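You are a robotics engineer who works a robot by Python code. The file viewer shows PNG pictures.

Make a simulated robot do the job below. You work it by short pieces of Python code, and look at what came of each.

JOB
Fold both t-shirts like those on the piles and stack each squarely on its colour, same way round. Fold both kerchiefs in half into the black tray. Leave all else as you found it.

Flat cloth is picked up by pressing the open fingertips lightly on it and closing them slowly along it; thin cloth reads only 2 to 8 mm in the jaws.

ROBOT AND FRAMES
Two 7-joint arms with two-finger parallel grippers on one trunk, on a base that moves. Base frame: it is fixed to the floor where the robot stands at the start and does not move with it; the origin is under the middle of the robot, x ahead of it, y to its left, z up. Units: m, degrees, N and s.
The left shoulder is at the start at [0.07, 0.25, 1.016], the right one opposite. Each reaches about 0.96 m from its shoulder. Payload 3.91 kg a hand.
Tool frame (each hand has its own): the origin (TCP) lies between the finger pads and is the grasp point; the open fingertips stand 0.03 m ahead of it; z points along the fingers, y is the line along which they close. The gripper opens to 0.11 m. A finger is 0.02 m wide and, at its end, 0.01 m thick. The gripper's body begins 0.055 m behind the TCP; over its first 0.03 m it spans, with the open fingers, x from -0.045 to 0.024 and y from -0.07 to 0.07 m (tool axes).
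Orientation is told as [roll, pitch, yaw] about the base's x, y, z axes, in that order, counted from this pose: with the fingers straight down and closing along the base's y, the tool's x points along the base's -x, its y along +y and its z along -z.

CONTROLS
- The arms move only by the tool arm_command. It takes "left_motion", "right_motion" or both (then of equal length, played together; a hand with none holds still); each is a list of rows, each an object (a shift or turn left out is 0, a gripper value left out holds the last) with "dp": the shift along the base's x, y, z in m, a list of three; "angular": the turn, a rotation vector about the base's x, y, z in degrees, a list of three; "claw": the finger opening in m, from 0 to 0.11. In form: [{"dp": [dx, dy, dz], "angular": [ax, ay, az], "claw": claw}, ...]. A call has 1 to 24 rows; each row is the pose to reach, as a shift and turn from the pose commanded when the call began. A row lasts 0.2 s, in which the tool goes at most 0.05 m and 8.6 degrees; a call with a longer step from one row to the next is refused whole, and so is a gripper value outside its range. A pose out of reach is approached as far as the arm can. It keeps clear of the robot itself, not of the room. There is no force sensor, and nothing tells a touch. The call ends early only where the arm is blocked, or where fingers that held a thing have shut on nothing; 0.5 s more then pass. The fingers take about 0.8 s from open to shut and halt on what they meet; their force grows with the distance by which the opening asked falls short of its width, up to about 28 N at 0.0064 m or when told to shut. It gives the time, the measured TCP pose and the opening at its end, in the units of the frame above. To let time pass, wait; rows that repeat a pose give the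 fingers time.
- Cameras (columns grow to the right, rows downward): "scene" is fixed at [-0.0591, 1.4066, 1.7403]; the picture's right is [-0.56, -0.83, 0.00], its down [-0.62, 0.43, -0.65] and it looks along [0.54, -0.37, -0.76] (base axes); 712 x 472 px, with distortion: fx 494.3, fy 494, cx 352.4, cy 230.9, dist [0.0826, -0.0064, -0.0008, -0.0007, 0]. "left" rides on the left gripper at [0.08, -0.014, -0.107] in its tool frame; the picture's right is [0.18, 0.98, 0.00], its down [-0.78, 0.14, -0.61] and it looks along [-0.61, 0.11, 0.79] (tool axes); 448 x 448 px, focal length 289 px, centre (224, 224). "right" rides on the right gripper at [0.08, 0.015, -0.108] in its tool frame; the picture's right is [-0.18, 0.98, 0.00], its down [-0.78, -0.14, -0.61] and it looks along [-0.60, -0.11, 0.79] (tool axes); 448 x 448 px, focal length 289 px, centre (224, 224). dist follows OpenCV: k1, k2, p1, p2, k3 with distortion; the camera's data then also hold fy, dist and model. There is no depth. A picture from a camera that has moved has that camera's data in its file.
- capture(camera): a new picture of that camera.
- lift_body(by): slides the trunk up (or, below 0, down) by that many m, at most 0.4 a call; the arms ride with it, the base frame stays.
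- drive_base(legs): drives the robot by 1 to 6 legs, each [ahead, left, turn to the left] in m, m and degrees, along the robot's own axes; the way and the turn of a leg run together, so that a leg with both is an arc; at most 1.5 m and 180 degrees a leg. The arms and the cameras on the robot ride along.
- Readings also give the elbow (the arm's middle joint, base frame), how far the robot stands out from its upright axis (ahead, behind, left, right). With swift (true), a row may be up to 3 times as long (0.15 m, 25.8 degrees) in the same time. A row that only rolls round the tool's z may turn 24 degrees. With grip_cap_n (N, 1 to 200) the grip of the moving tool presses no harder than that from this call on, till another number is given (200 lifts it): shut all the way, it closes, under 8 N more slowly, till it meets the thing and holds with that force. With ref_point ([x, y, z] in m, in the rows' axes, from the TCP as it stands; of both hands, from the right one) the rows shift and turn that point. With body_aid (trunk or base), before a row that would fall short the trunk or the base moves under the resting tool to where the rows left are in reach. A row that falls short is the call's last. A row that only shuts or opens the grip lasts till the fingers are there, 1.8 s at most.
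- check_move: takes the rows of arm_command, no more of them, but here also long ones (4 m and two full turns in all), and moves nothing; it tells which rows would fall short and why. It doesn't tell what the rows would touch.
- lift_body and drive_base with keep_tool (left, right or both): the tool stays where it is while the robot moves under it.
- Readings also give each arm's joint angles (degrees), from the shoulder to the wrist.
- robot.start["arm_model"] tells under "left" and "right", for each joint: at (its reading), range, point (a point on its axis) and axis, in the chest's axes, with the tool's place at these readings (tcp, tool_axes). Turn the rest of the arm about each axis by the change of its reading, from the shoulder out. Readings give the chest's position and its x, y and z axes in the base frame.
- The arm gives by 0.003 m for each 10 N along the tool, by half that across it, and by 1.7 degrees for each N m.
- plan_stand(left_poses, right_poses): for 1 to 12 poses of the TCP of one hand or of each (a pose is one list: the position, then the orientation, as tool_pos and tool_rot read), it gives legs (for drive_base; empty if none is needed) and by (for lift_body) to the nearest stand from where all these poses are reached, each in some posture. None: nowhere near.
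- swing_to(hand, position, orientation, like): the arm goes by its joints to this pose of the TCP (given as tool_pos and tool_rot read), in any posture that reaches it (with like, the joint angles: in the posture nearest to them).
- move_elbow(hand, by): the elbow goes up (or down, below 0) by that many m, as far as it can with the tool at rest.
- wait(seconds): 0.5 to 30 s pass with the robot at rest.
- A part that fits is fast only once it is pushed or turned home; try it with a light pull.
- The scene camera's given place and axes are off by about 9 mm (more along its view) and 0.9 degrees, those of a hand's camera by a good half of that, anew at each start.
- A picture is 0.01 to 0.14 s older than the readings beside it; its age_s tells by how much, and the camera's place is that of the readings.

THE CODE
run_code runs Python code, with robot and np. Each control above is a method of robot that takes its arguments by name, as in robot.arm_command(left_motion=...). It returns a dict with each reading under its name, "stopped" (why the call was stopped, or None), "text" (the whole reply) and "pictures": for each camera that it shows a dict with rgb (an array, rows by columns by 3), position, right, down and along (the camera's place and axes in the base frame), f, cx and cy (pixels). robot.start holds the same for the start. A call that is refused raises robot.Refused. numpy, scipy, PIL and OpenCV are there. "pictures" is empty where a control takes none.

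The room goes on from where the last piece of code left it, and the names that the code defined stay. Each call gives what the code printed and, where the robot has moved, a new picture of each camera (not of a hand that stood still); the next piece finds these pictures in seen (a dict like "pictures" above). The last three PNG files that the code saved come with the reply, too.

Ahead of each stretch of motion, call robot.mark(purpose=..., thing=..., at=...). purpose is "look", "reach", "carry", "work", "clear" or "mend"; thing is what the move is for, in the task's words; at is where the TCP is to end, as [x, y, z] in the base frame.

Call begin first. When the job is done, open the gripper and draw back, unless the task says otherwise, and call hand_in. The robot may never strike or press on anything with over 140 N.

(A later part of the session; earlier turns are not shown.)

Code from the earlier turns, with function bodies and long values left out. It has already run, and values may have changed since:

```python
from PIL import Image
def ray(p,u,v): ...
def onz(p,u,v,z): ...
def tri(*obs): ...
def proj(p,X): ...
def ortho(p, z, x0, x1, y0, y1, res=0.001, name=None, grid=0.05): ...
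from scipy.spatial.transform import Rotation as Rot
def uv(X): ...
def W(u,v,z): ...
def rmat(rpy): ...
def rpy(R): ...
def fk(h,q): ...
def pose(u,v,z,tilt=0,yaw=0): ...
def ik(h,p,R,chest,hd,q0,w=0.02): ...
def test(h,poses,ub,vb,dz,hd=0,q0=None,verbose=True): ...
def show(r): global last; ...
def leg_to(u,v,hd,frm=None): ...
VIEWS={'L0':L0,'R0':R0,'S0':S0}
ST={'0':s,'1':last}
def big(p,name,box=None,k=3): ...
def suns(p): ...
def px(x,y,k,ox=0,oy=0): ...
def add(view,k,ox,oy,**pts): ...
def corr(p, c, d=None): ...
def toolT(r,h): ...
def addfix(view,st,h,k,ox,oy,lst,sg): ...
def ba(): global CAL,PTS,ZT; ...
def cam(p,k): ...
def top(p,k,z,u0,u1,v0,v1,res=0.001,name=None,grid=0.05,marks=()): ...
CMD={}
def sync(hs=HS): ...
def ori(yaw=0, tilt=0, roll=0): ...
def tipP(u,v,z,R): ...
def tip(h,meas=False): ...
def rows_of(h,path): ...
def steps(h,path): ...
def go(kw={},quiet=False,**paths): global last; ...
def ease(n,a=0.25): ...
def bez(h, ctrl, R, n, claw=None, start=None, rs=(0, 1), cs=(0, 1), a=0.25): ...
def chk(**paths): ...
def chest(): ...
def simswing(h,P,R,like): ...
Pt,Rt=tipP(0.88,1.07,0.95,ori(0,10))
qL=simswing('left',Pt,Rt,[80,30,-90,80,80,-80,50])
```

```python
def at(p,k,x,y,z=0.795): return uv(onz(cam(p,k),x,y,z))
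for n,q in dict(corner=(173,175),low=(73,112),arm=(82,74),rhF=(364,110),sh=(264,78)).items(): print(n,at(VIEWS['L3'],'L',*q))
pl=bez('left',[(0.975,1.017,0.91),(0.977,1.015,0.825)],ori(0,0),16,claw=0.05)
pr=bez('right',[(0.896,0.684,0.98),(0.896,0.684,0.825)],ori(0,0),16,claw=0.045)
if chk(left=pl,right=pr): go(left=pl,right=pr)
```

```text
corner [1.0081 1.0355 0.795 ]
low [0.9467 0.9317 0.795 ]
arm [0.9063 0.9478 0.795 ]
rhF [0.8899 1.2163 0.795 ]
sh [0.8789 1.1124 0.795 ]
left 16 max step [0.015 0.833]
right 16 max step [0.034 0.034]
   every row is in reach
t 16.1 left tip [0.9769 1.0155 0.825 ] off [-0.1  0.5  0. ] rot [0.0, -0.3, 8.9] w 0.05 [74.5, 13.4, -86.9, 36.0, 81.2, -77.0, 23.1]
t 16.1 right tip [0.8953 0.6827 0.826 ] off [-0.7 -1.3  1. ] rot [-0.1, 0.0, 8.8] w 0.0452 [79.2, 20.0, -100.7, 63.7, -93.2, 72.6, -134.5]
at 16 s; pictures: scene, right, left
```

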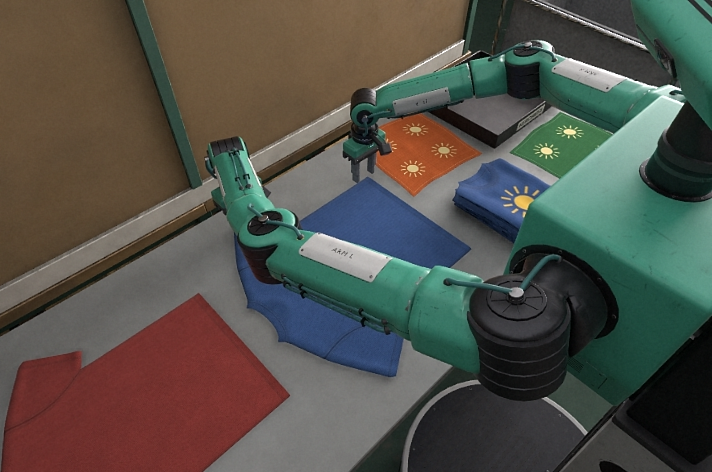

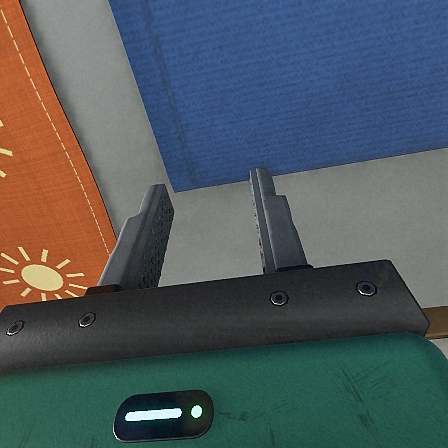

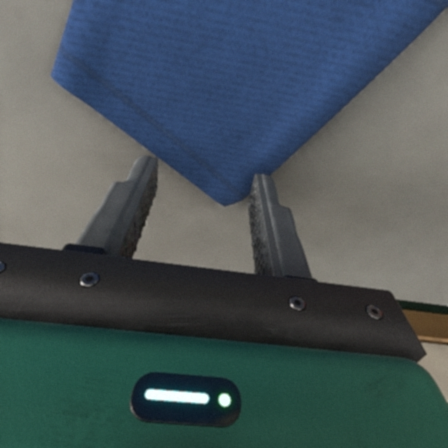

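```python
VIEWS['L4']=seen['left'];VIEWS['R4']=seen['right'];VIEWS['S4']=seen['scene'];ST['4']=last
def foot(h,P=None,w=None):
    p,R=P if P else CMD[h];w=last[h+'_gripper_width'] if w is None else w
    return [tuple(uv(p+R@np.array([x,sg*(w/2+d),0.03]))[:2]) for x in(-.01,.01) for sg in(-1,1) for d in(0,.01)]
a=top(VIEWS['L4'],'L',0.795,0.87,1.05,0.91,1.11,0.0003,grid=0.02,marks=foot('left'))
b=top(VIEWS['R4'],'R',0.795,0.81,0.99,0.57,0.77,0.0003,grid=0.02,marks=foot('right'))
Image.fromarray(np.hstack([a[:600],b[:600]])).save('a.png')
print(at(VIEWS['R4'],'R',175.5,192.5),at(VIEWS['R4'],'R',39.5,277))
print(tri((cam(VIEWS['R4'],'R'),175.5,192.5),(cam(VIEWS['S1'],'S'),367.25,176.25),(cam(VIEWS['R2'],'R'),151.2,166.2)))
print(tri((cam(VIEWS['L4'],'L'),225,206),(cam(VIEWS['L3'],'L'),173,175),(cam(VIEWS['S1'],'S'),235,224.5)))
big(VIEWS['S4'],'b.png',(320,110,420,210),8)
```

```text
[0.9102 0.6546 0.795 ] [0.972  0.5171 0.795 ]
(array([0.7971, 0.7889, 0.7938]), [0.0003, 0.0004, 0.0005])
(array([0.8373, 1.1787, 0.7925]), [0.0018, 0.0022, 0.0016])
at 16 s; pictures: a.png, b.png
```

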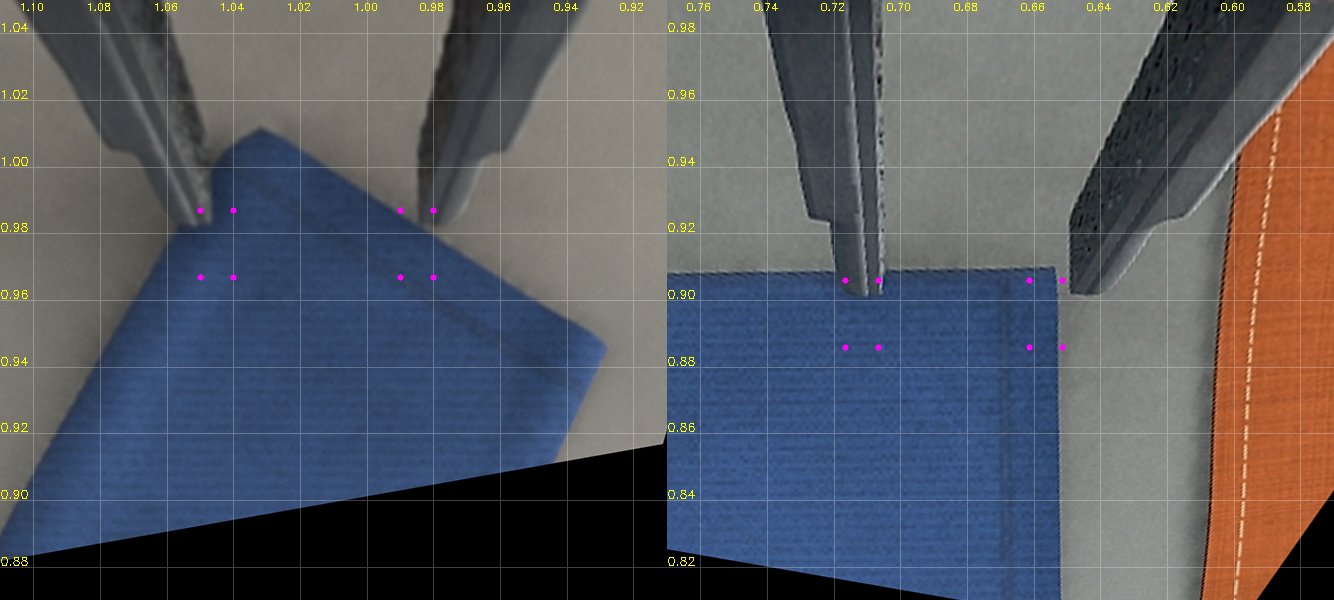

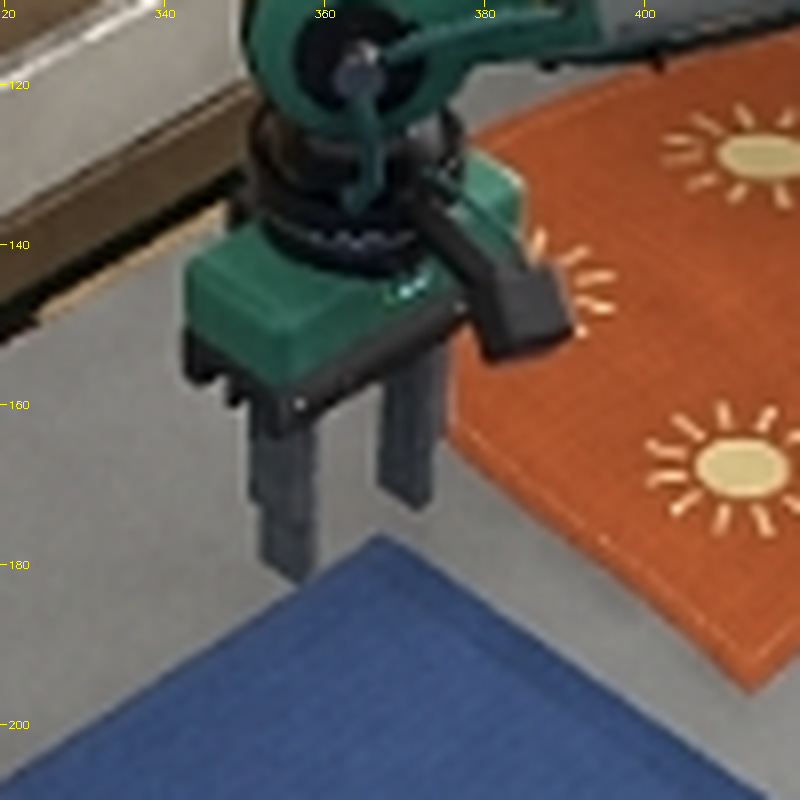

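```python
r=go(left=bez('left',[(0.977,1.015,0.793)],ori(),4),right=bez('right',[(0.897,0.685,0.793)],ori(),4))
print(r['left_tool_pos'],r['right_tool_pos'],r['chest position'])
```

```text
t 17.1 left tip [0.9782 1.0152 0.8054] off [ 1.2  0.2 12.4] rot [-0.1, -0.5, 9.0] w 0.05 [72.8, 10.4, -86.0, 29.5, 80.8, -75.2, 19.6]
t 17.1 right tip [0.8949 0.6834 0.799 ] off [-2.1 -1.6  6. ] rot [-0.3, -0.1, 8.8] w 0.0452 [76.7, 18.2, -101.2, 59.9, -94.0, 70.6, -136.0]
[0.8071, 1.1557, 0.8354] [0.7769, 0.8151, 0.829] [0.0538, 0.8331, 1.2367]
at 17 s; pictures: scene, right, left
```

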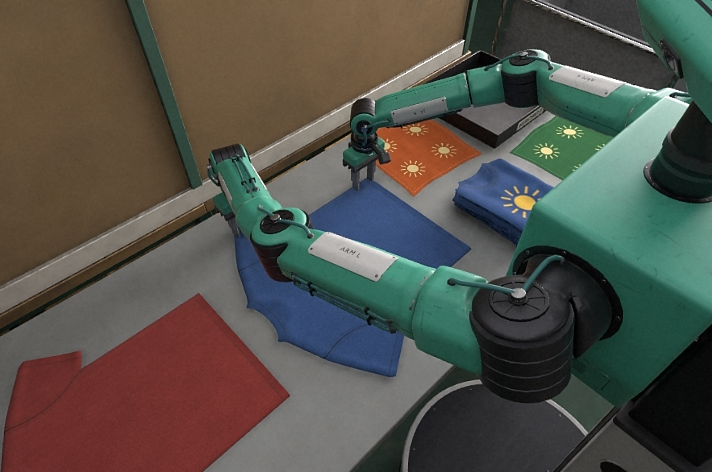

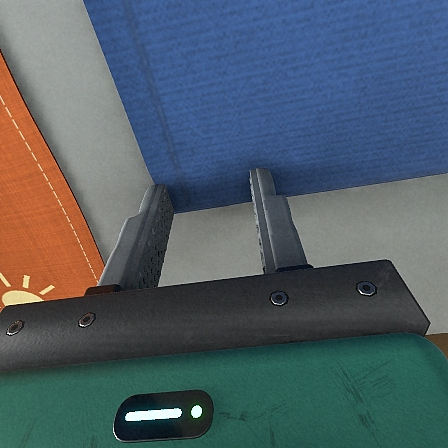

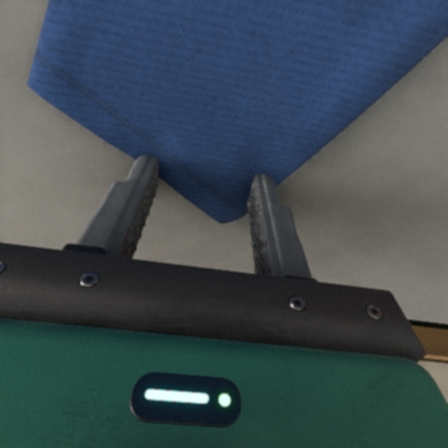

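```python
r=robot.capture(camera='left');print(r['text']);print(r.keys())
print(seen['left']['position'],r['pictures']['left']['position'],seen['right']['position'])
for k,h in(('L','left'),('R','right')):
    print(h,seen[h]['position']-VIEWS[k+'4']['position'])
big(seen['left'],'a.png',(60,100,360,290),4);big(seen['right'],'b.png',(60,100,360,290),4)
print(tri((cam(seen['left'],'L'),223,223),(cam(VIEWS['L4'],'L'),225,206),(cam(VIEWS['L3'],'L'),173,175)))
print(tri((cam(seen['left'],'L'),28,86),(cam(VIEWS['L4'],'L'),52,76),(cam(VIEWS['L3'],'L'),73,112)))
```

```text
taken
dict_keys(['stopped', 'text', 'taken', 'pictures'])
[0.7291 1.1288 0.9418] [0.7291 1.1288 0.9418] [0.6953 0.8185 0.9348]
left [ 6.00e-04  1.00e-04 -2.02e-02]
right [-0.0009  0.0009 -0.0277]
(array([0.8492, 1.1811, 0.7786]), [0.0017, 0.0009, 0.0013])
(array([0.7871, 1.0682, 0.8006]), [0.002, 0.0005, 0.0023])
at 17 s; pictures: a.png, b.png
```

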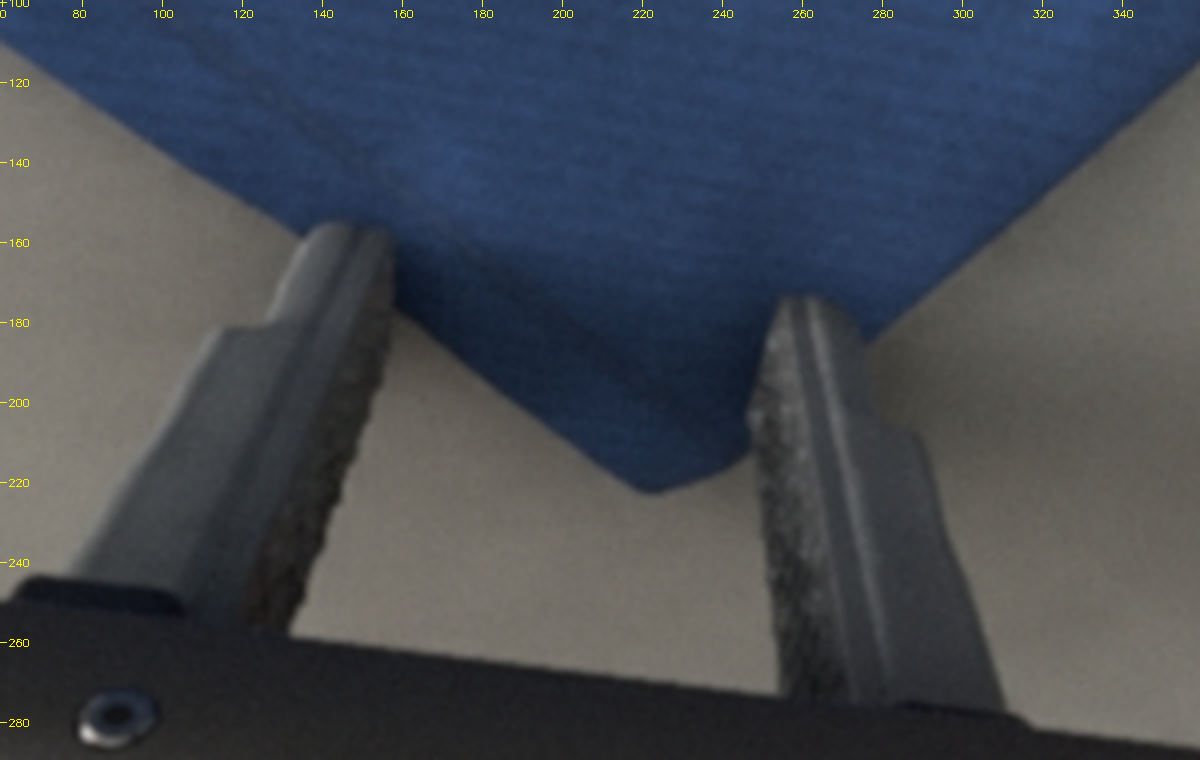

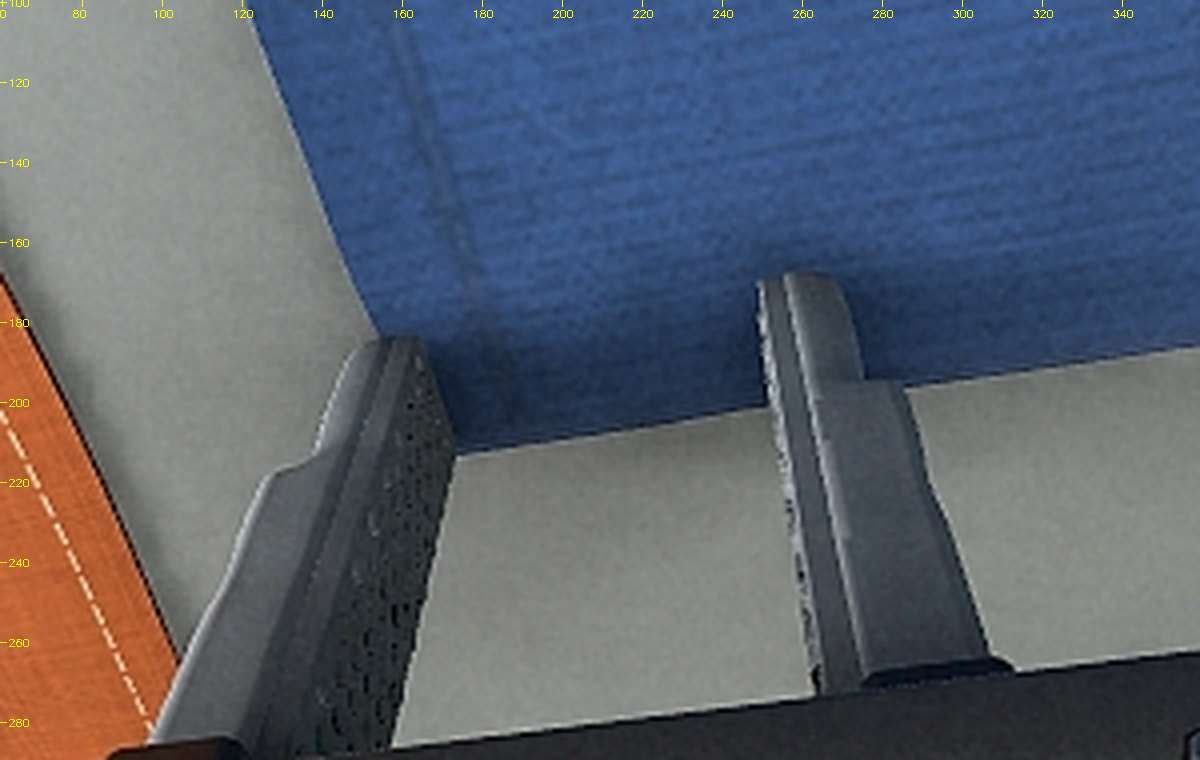

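```python
def pinch(h,w0,z,shift=(0,0),n=7,wend=0.0):
    t=tip(h);R=CMD[h][1];out=[]
    for i in range(1,n+1):
        f=i/n;out.append(tipP(t[0]+shift[0]*f,t[1]+shift[1]*f,z,R)+(w0+(wend-w0)*f,))
    return out
robot.mark(purpose='work',thing='blue t-shirt, far side fold',at=list(W(0.67,1.015,0.84)))
pl=[tipP(0.977,1.015,0.801,ori())+(0.05,)]+pinch('left',0.05,0.801,n=6)
pr=[tipP(0.897,0.685,0.7955,ori())+(0.045,)]+pinch('right',0.045,0.7955,(0,0.018),n=6)
pl+=pl[-1:]*2;pr+=pr[-1:]*2
r=go(left=pl,right=pr)
```

```text
t 19.0 left tip [0.9777 1.0137 0.8052] off [ 0.7 -1.3  4.2] rot [-0.4, -0.1, 8.9] w 0.0044 [73.7, 11.0, -89.0, 30.8, 83.8, -74.8, 20.3]
t 19.0 right tip [0.8961 0.7007 0.7991] off [-0.9 -2.3  3.6] rot [0.2, 0.0, 9.1] w 0.0051 [76.8, 16.7, -100.9, 59.4, -93.8, 70.8, -135.5]
at 19 s; pictures: scene, right, left
```

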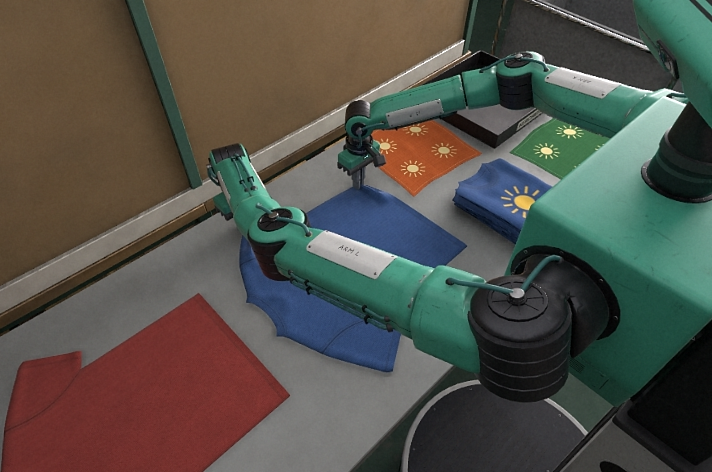

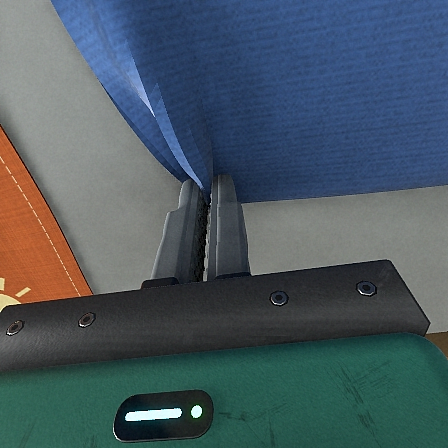

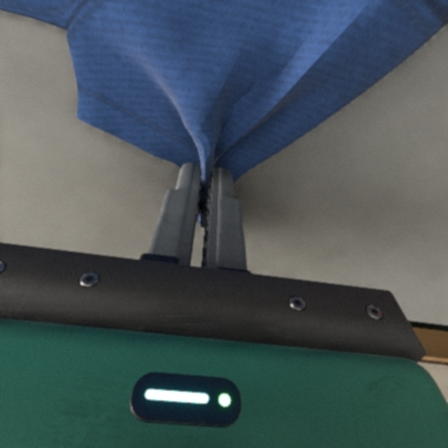

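```python
top(seen['scene'],'S',0.796,0.38,1.08,0.55,1.25,0.0008,'a.png');
a=top(seen['left'],'L',0.797,0.84,1.05,0.89,1.13,0.0004,grid=0.02,marks=foot('left'))
b=top(seen['right'],'R',0.797,0.78,0.99,0.57,0.81,0.0004,grid=0.02,marks=foot('right'))
Image.fromarray(np.hstack([a[:520],b[:520]])).save('b.png')
```

```text
at 19 s; pictures: a.png, b.png
```

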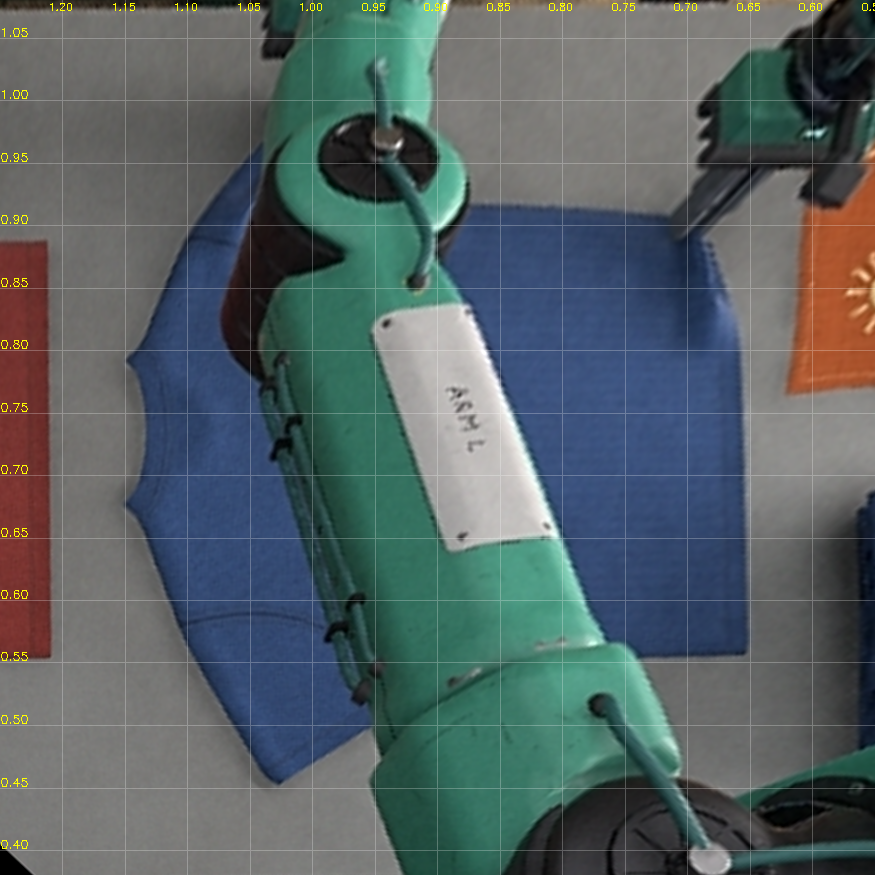

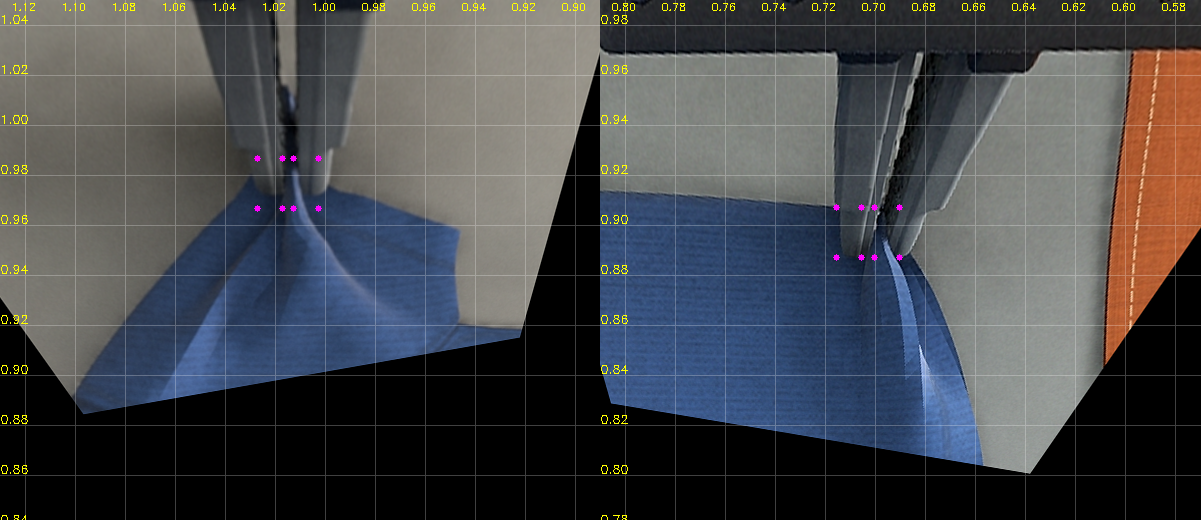

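```python
def arc(h,end,hgt,R1,n,a=0.2,start=None,Rfun=None):
    p0,R0_=start if start is not None else CMD[h];t0=uv(p0+0.03*R0_[:,2]);end=np.array(end,float)
    rv=Rot.from_matrix(R1@R0_.T).as_rotvec();out=[]
    for e in ease(n,a):
        f=(1-np.cos(np.pi*e))/2
        X=t0+(end-t0)*f+np.array([0,0,hgt*np.sin(np.pi*e)])
        out.append(tipP(*X,Rfun(e) if Rfun else Rot.from_rotvec(rv*e).as_matrix()@R0_))
    return out
AL=arc('left',(0.684,1.015,0.822),0.115,ori(0,45),16)
AR=arc('right',(0.771,0.70,0.815),0.05,ori(0,45),16)
if chk(left=AL,right=AR): r=go(left=AL[:11],right=AR[:11])
```

```text
left 16 max step [0.038 3.516]
right 16 max step [0.017 3.516]
   every row is in reach
t 22.4 left tip [0.7314 1.0157 0.9035] off [-0.7  0.7 -0.3] rot [-0.1, -32.9, 9.0] w 0.0041 [73.9, 51.2, -97.3, 125.6, 36.6, -74.4, 84.3]
t 22.4 right tip [0.7904 0.7    0.8504] off [-1.3 -0.5  1.6] rot [0.2, -32.8, 9.2] w 0.0048 [81.0, 33.0, -110.5, 109.1, -142.1, 67.1, -85.9]
at 22 s; pictures: scene, right, left
```

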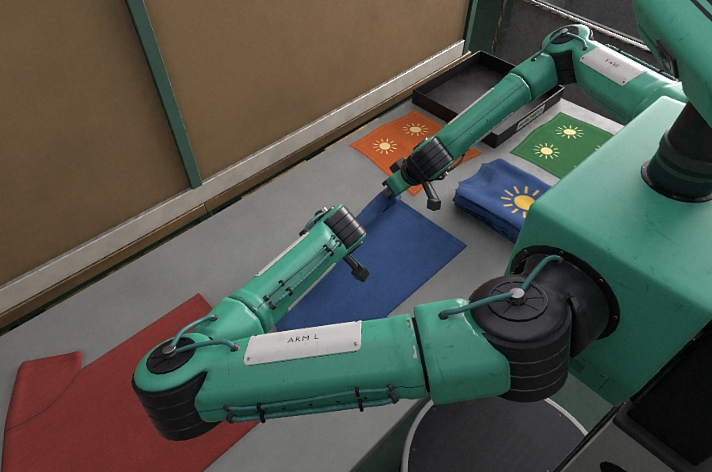

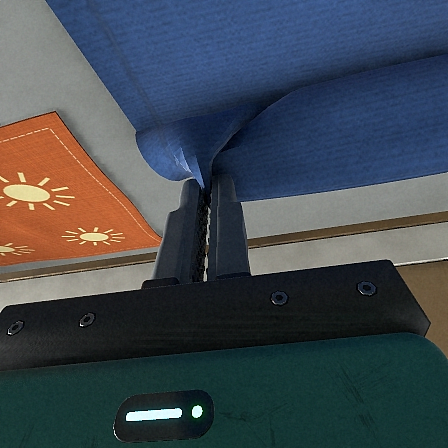

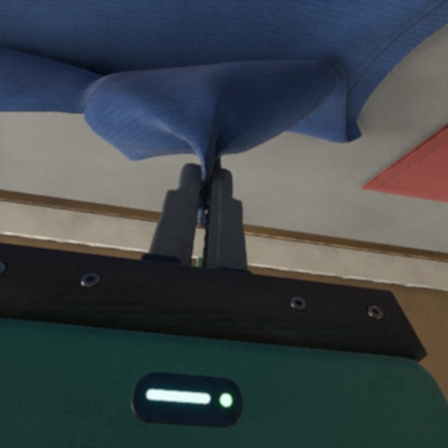

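```python
big(seen['left'],'a.png',(0,0,448,250),3);big(seen['right'],'b.png',(0,0,448,250),3);big(seen['scene'],'c.png',(260,140,480,340),5)
```

```text
at 22 s; pictures: a.png, b.png, c.png
```

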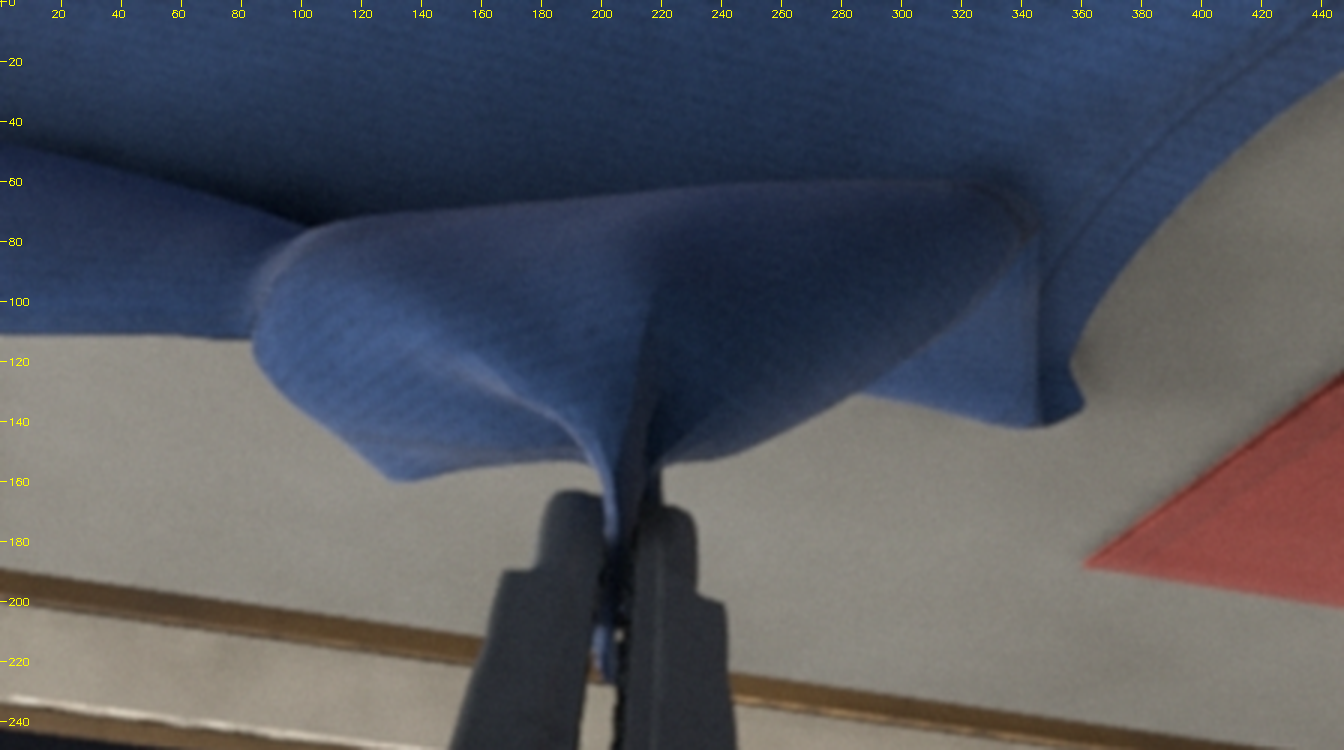

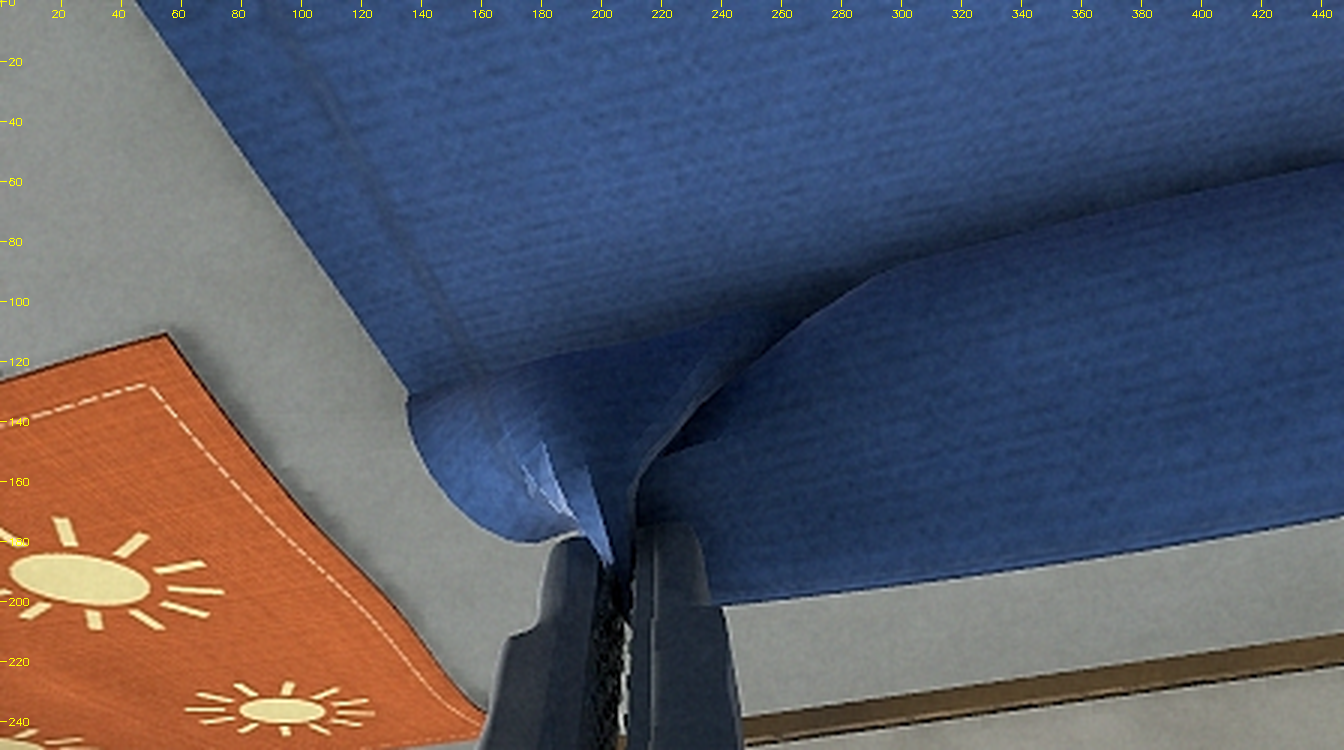

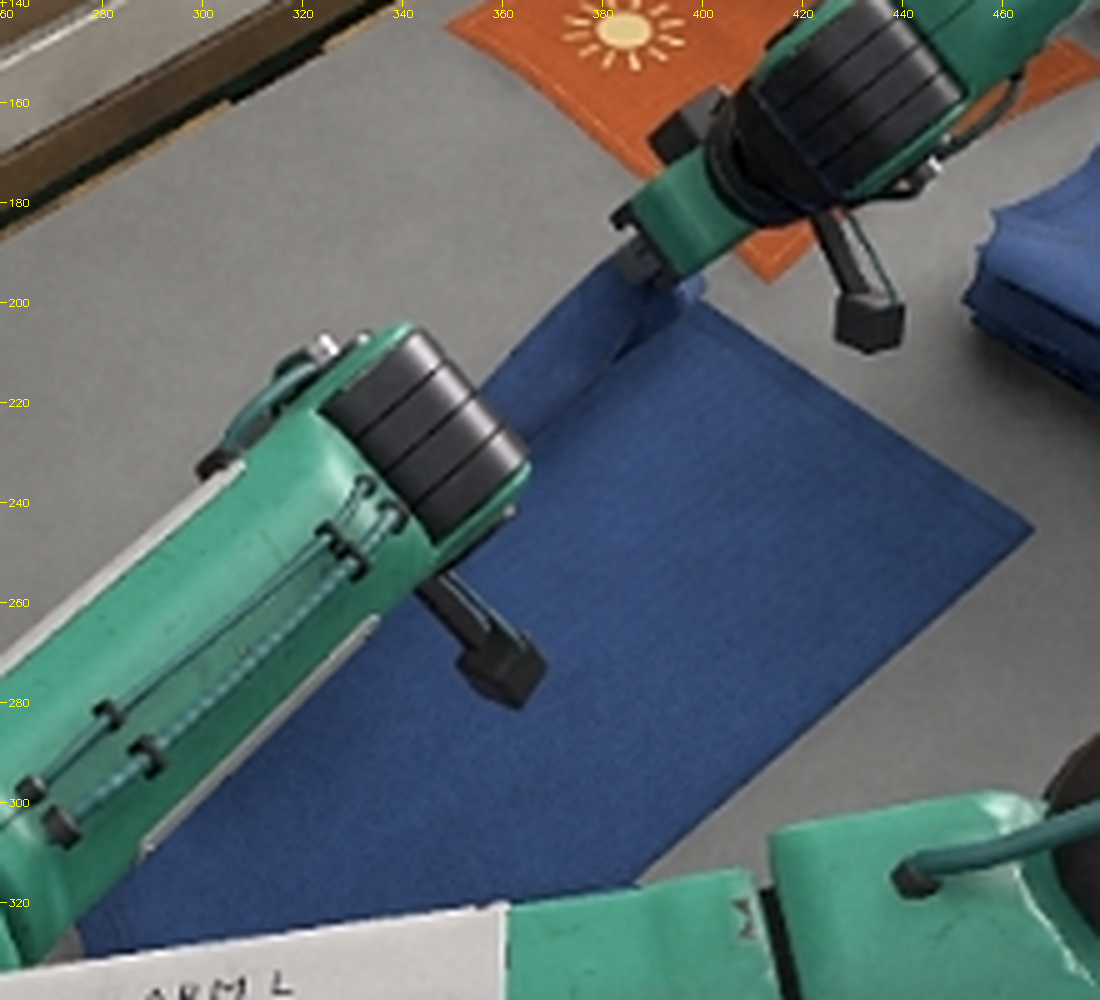

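```python
L=seen['left'];Rr=seen['right']
for z in(0.8,0.81,0.83):
    print(z,[tuple(at(L,'L',*q,z)[:2]) for q in[(361,134),(345,142),(290,131),(83,112),(0,111),(0,48),(100,74),(220,63),(335,62)]])
    print('   R',[tuple(at(Rr,'R',*q,z)[:2]) for q in[(136,131),(250,200),(440,174),(300,87),(440,54)]])
print(uv(L['position']),uv(Rr['position']))
top(seen['scene'],'S',0.8,0.38,1.08,0.55,1.25,0.0008,'a.png');
```

```text
0.8 [(np.float64(0.7937), np.float64(1.1518)), (np.float64(0.8084), np.float64(1.1447)), (np.float64(0.8068), np.float64(1.0894)), (np.float64(0.8321), np.float64(0.8965)), (np.float64(0.853), np.float64(0.8123)), (np.float64(0.7735), np.float64(0.8553)), (np.float64(0.7805), np.float64(0.9246)), (np.float64(0.7486), np.float64(1.0153)), (np.float64(0.7296), np.float64(1.092))]
   R [(np.float64(0.7912), np.float64(0.6562)), (np.float64(0.9223), np.float64(0.7219)), (np.float64(0.9247), np.float64(0.9085)), (np.float64(0.7785), np.float64(0.7567)), (np.float64(0.7728), np.float64(0.8271))]
0.81 [(np.float64(0.7821), np.float64(1.1437)), (np.float64(0.796), np.float64(1.1371)), (np.float64(0.7945), np.float64(1.0849)), (np.float64(0.8182), np.float64(0.903)), (np.float64(0.838), np.float64(0.8237)), (np.float64(0.763), np.float64(0.8642)), (np.float64(0.7697), np.float64(0.9295)), (np.float64(0.7396), np.float64(1.0151)), (np.float64(0.7216), np.float64(1.0873))]
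   R [(np.float64(0.7793), np.float64(0.6615)), (np.float64(0.8996), np.float64(0.7217)), (np.float64(0.9018), np.float64(0.893)), (np.float64(0.7677), np.float64(0.7537)), (np.float64(0.7624), np.float64(0.8183))]
0.83 [(np.float64(0.7589), np.float64(1.1276)), (np.float64(0.771), np.float64(1.1218)), (np.float64(0.7698), np.float64(1.0759)), (np.float64(0.7906), np.float64(0.9161)), (np.float64(0.808), np.float64(0.8464)), (np.float64(0.7421), np.float64(0.882)), (np.float64(0.7479), np.float64(0.9394)), (np.float64(0.7215), np.float64(1.0146)), (np.float64(0.7057), np.float64(1.0781))]
   R [(np.float64(0.7556), np.float64(0.672)), (np.float64(0.8542), np.float64(0.7214)), (np.float64(0.8561), np.float64(0.8618)), (np.float64(0.746), np.float64(0.7476)), (np.float64(0.7417), np.float64(0.8006))]
[0.5895 1.0008 0.975 ] [0.6486 0.7142 0.9215]
at 22 s; pictures: a.png
```

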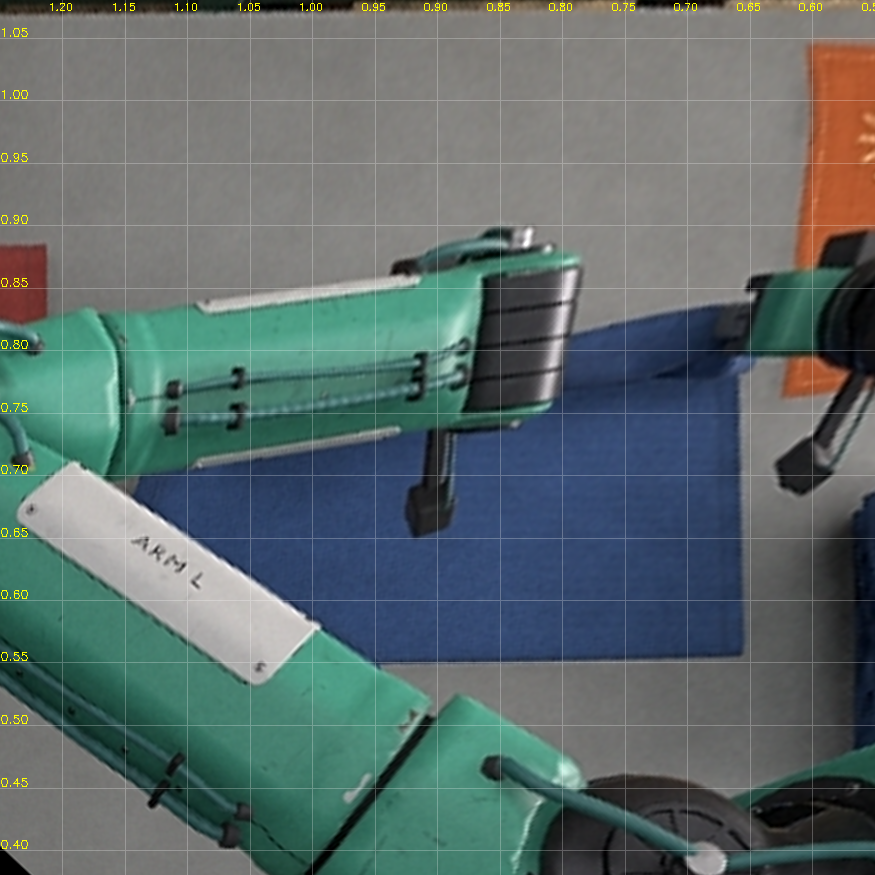

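```python
def poly(h,pts,Rs,n,a=0.2,start=None,par=None,smooth=0.06,claw=None):
    # fingertip polyline (u,v,z) with rounded corners; par: share of the way at each point (shared by both hands)
    p0,R0_=start if start is not None else CMD[h]
    P=np.array([uv(p0+0.03*R0_[:,2])]+[list(p) for p in pts],float);Rl=[R0_]+list(Rs)
    if par is None:
        par=np.r_[0,np.cumsum(np.linalg.norm(np.diff(P,axis=0),axis=1))];par=par/par[-1]
    else: par=np.r_[0,par]
    from scipy.spatial.transform import Slerp
    sl=Slerp(par,Rot.from_matrix(np.array(Rl)));out=[]
    for e in ease(n,a):
        e=min(e,1.0);w=min(smooth,e,1-e);es=np.linspace(e-w,e+w,9)
        X=[np.interp(es,par,P[:,j]).mean() for j in range(3)]
        out.append(tipP(*X,sl(e).as_matrix())+(claw,))
    return out
robot.mark(purpose='mend',thing='blue t-shirt, far side fold',at=list(W(0.85,1.015,0.96)))
pl=poly('left',[(0.80,1.015,0.955),(0.852,1.015,0.932)],[ori(0,30),ori(0,28)],7,par=[0.6,1])
pr=poly('right',[(0.825,0.70,0.862),(0.852,0.70,0.848)],[ori(0,30),ori(0,28)],7,par=[0.6,1])
if chk(left=pl,right=pr): r=go(left=pl,right=pr)
```

```text
left 7 max step [0.026 0.907]
right 7 max step [0.013 0.907]
   every row is in reach
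t 24.6 left tip [0.8513 1.0154 0.9319] off [-0.7  0.4 -0.1] rot [0.1, -28.1, 9.0] w 0.0041 [79.9, 43.6, -92.8, 104.2, 54.1, -70.0, 67.8]
t 24.6 right tip [0.8515 0.6992 0.8491] off [-0.5 -0.8  1.1] rot [-0.2, -28.2, 9.0] w 0.0048 [82.6, 29.6, -108.6, 96.4, -130.0, 62.0, -97.3]
at 25 s; pictures: scene, right, left
```

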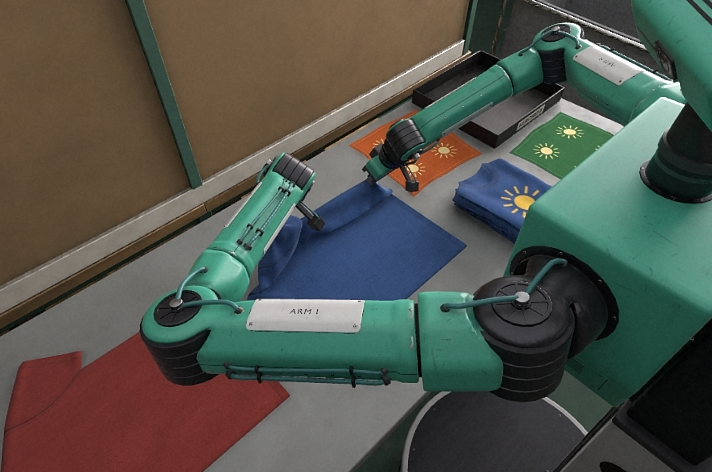

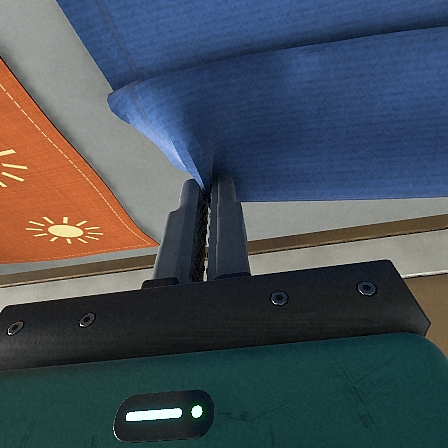

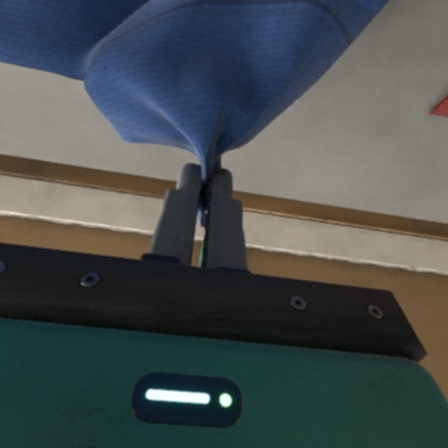

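```python
big(seen['scene'],'c.png',(220,140,480,320),5);big(seen['right'],'b.png',(0,0,448,250),3)
top(seen['scene'],'S',0.8,0.45,1.0,0.55,1.25,0.0007,'a.png');
```

```text
at 25 s; pictures: c.png, b.png, a.png
```

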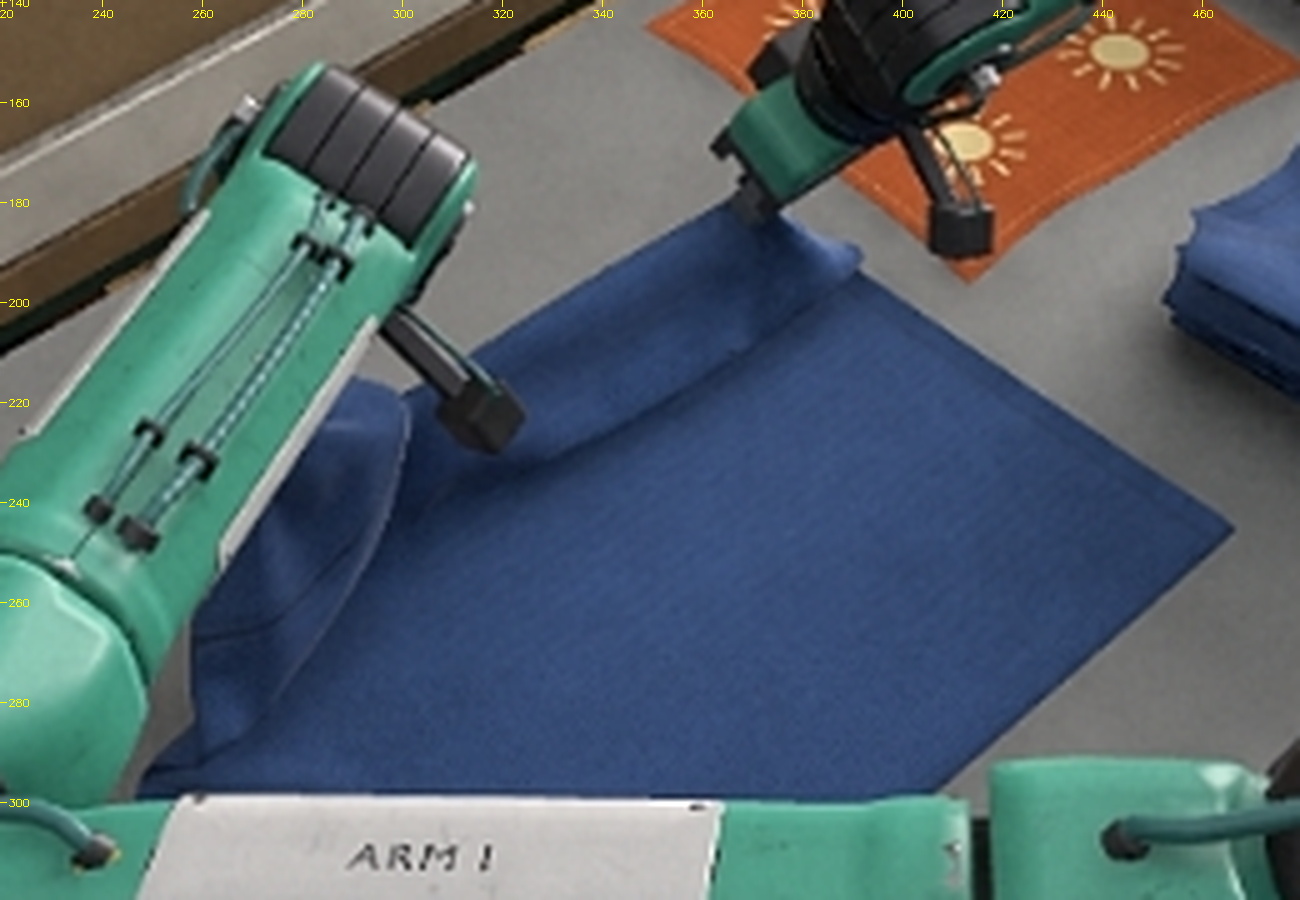

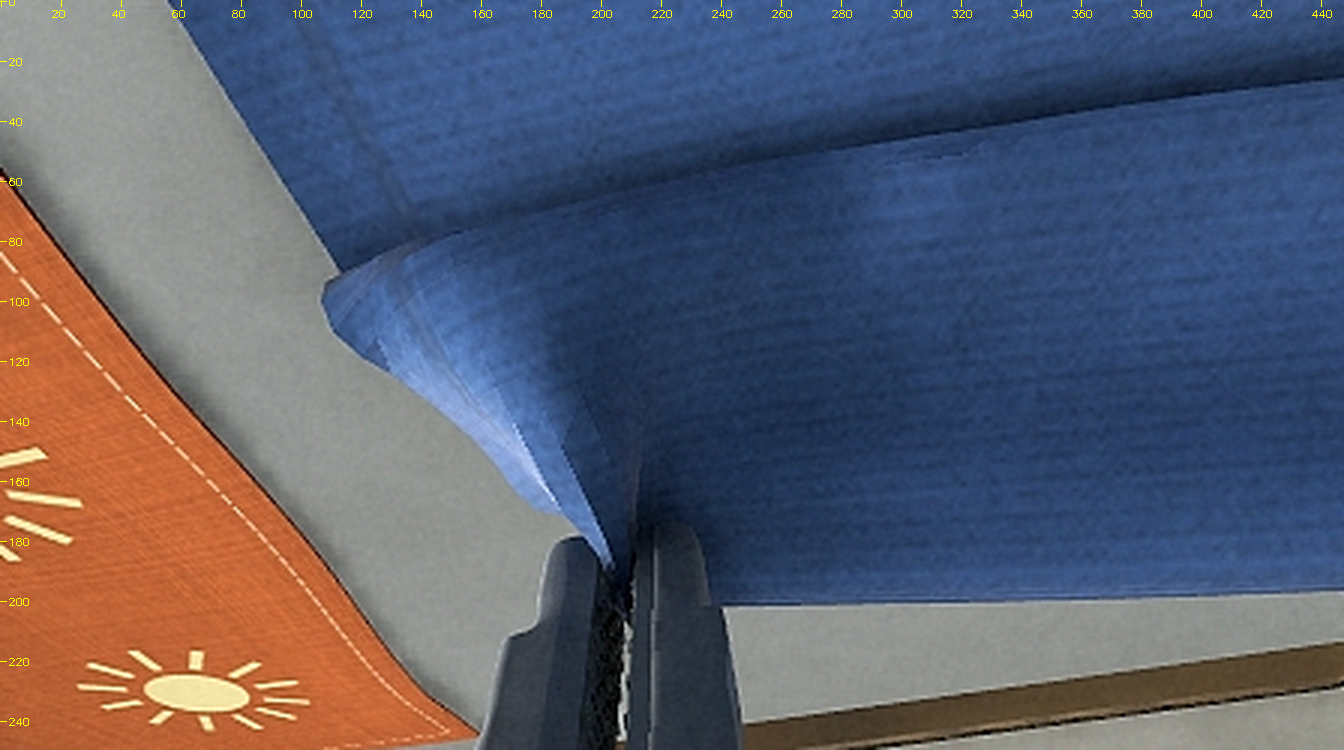

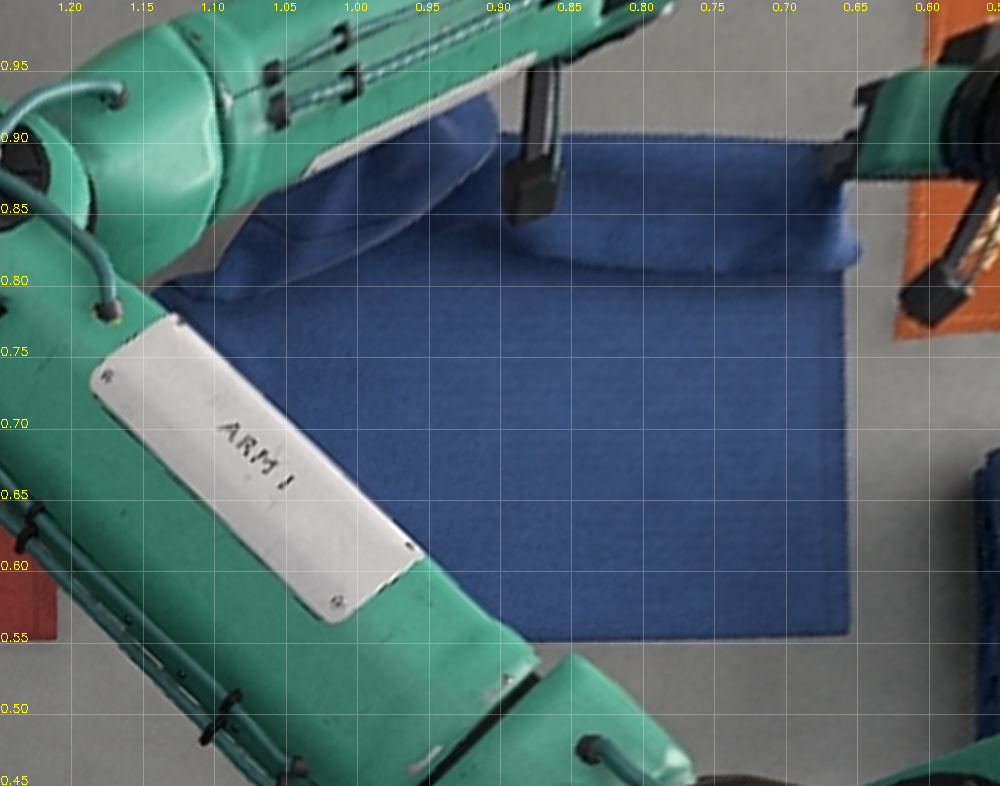

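```python
pl=poly('left',[(0.905,1.015,0.932)],[ori(0,22)],4)
pr=poly('right',[(0.892,0.702,0.848)],[ori(0,22)],4)
r=go(left=pl,right=pr)
big(robot.capture(camera='scene')['pictures']['scene'],'c.png',(220,140,480,320),5)
```

```text
t 26.6 left tip [0.9056 1.0153 0.9314] off [ 0.6  0.3 -0.6] rot [-0.1, -22.0, 9.1] w 0.0041 [81.5, 37.5, -91.7, 89.1, 64.8, -69.9, 56.6]
t 26.6 right tip [0.8916 0.7005 0.8481] off [-0.4 -1.5  0.1] rot [0.3, -22.1, 8.6] w 0.0048 [82.9, 26.0, -106.6, 84.7, -117.2, 60.2, -109.5]
at 27 s; pictures: scene, right, left, c.png
```

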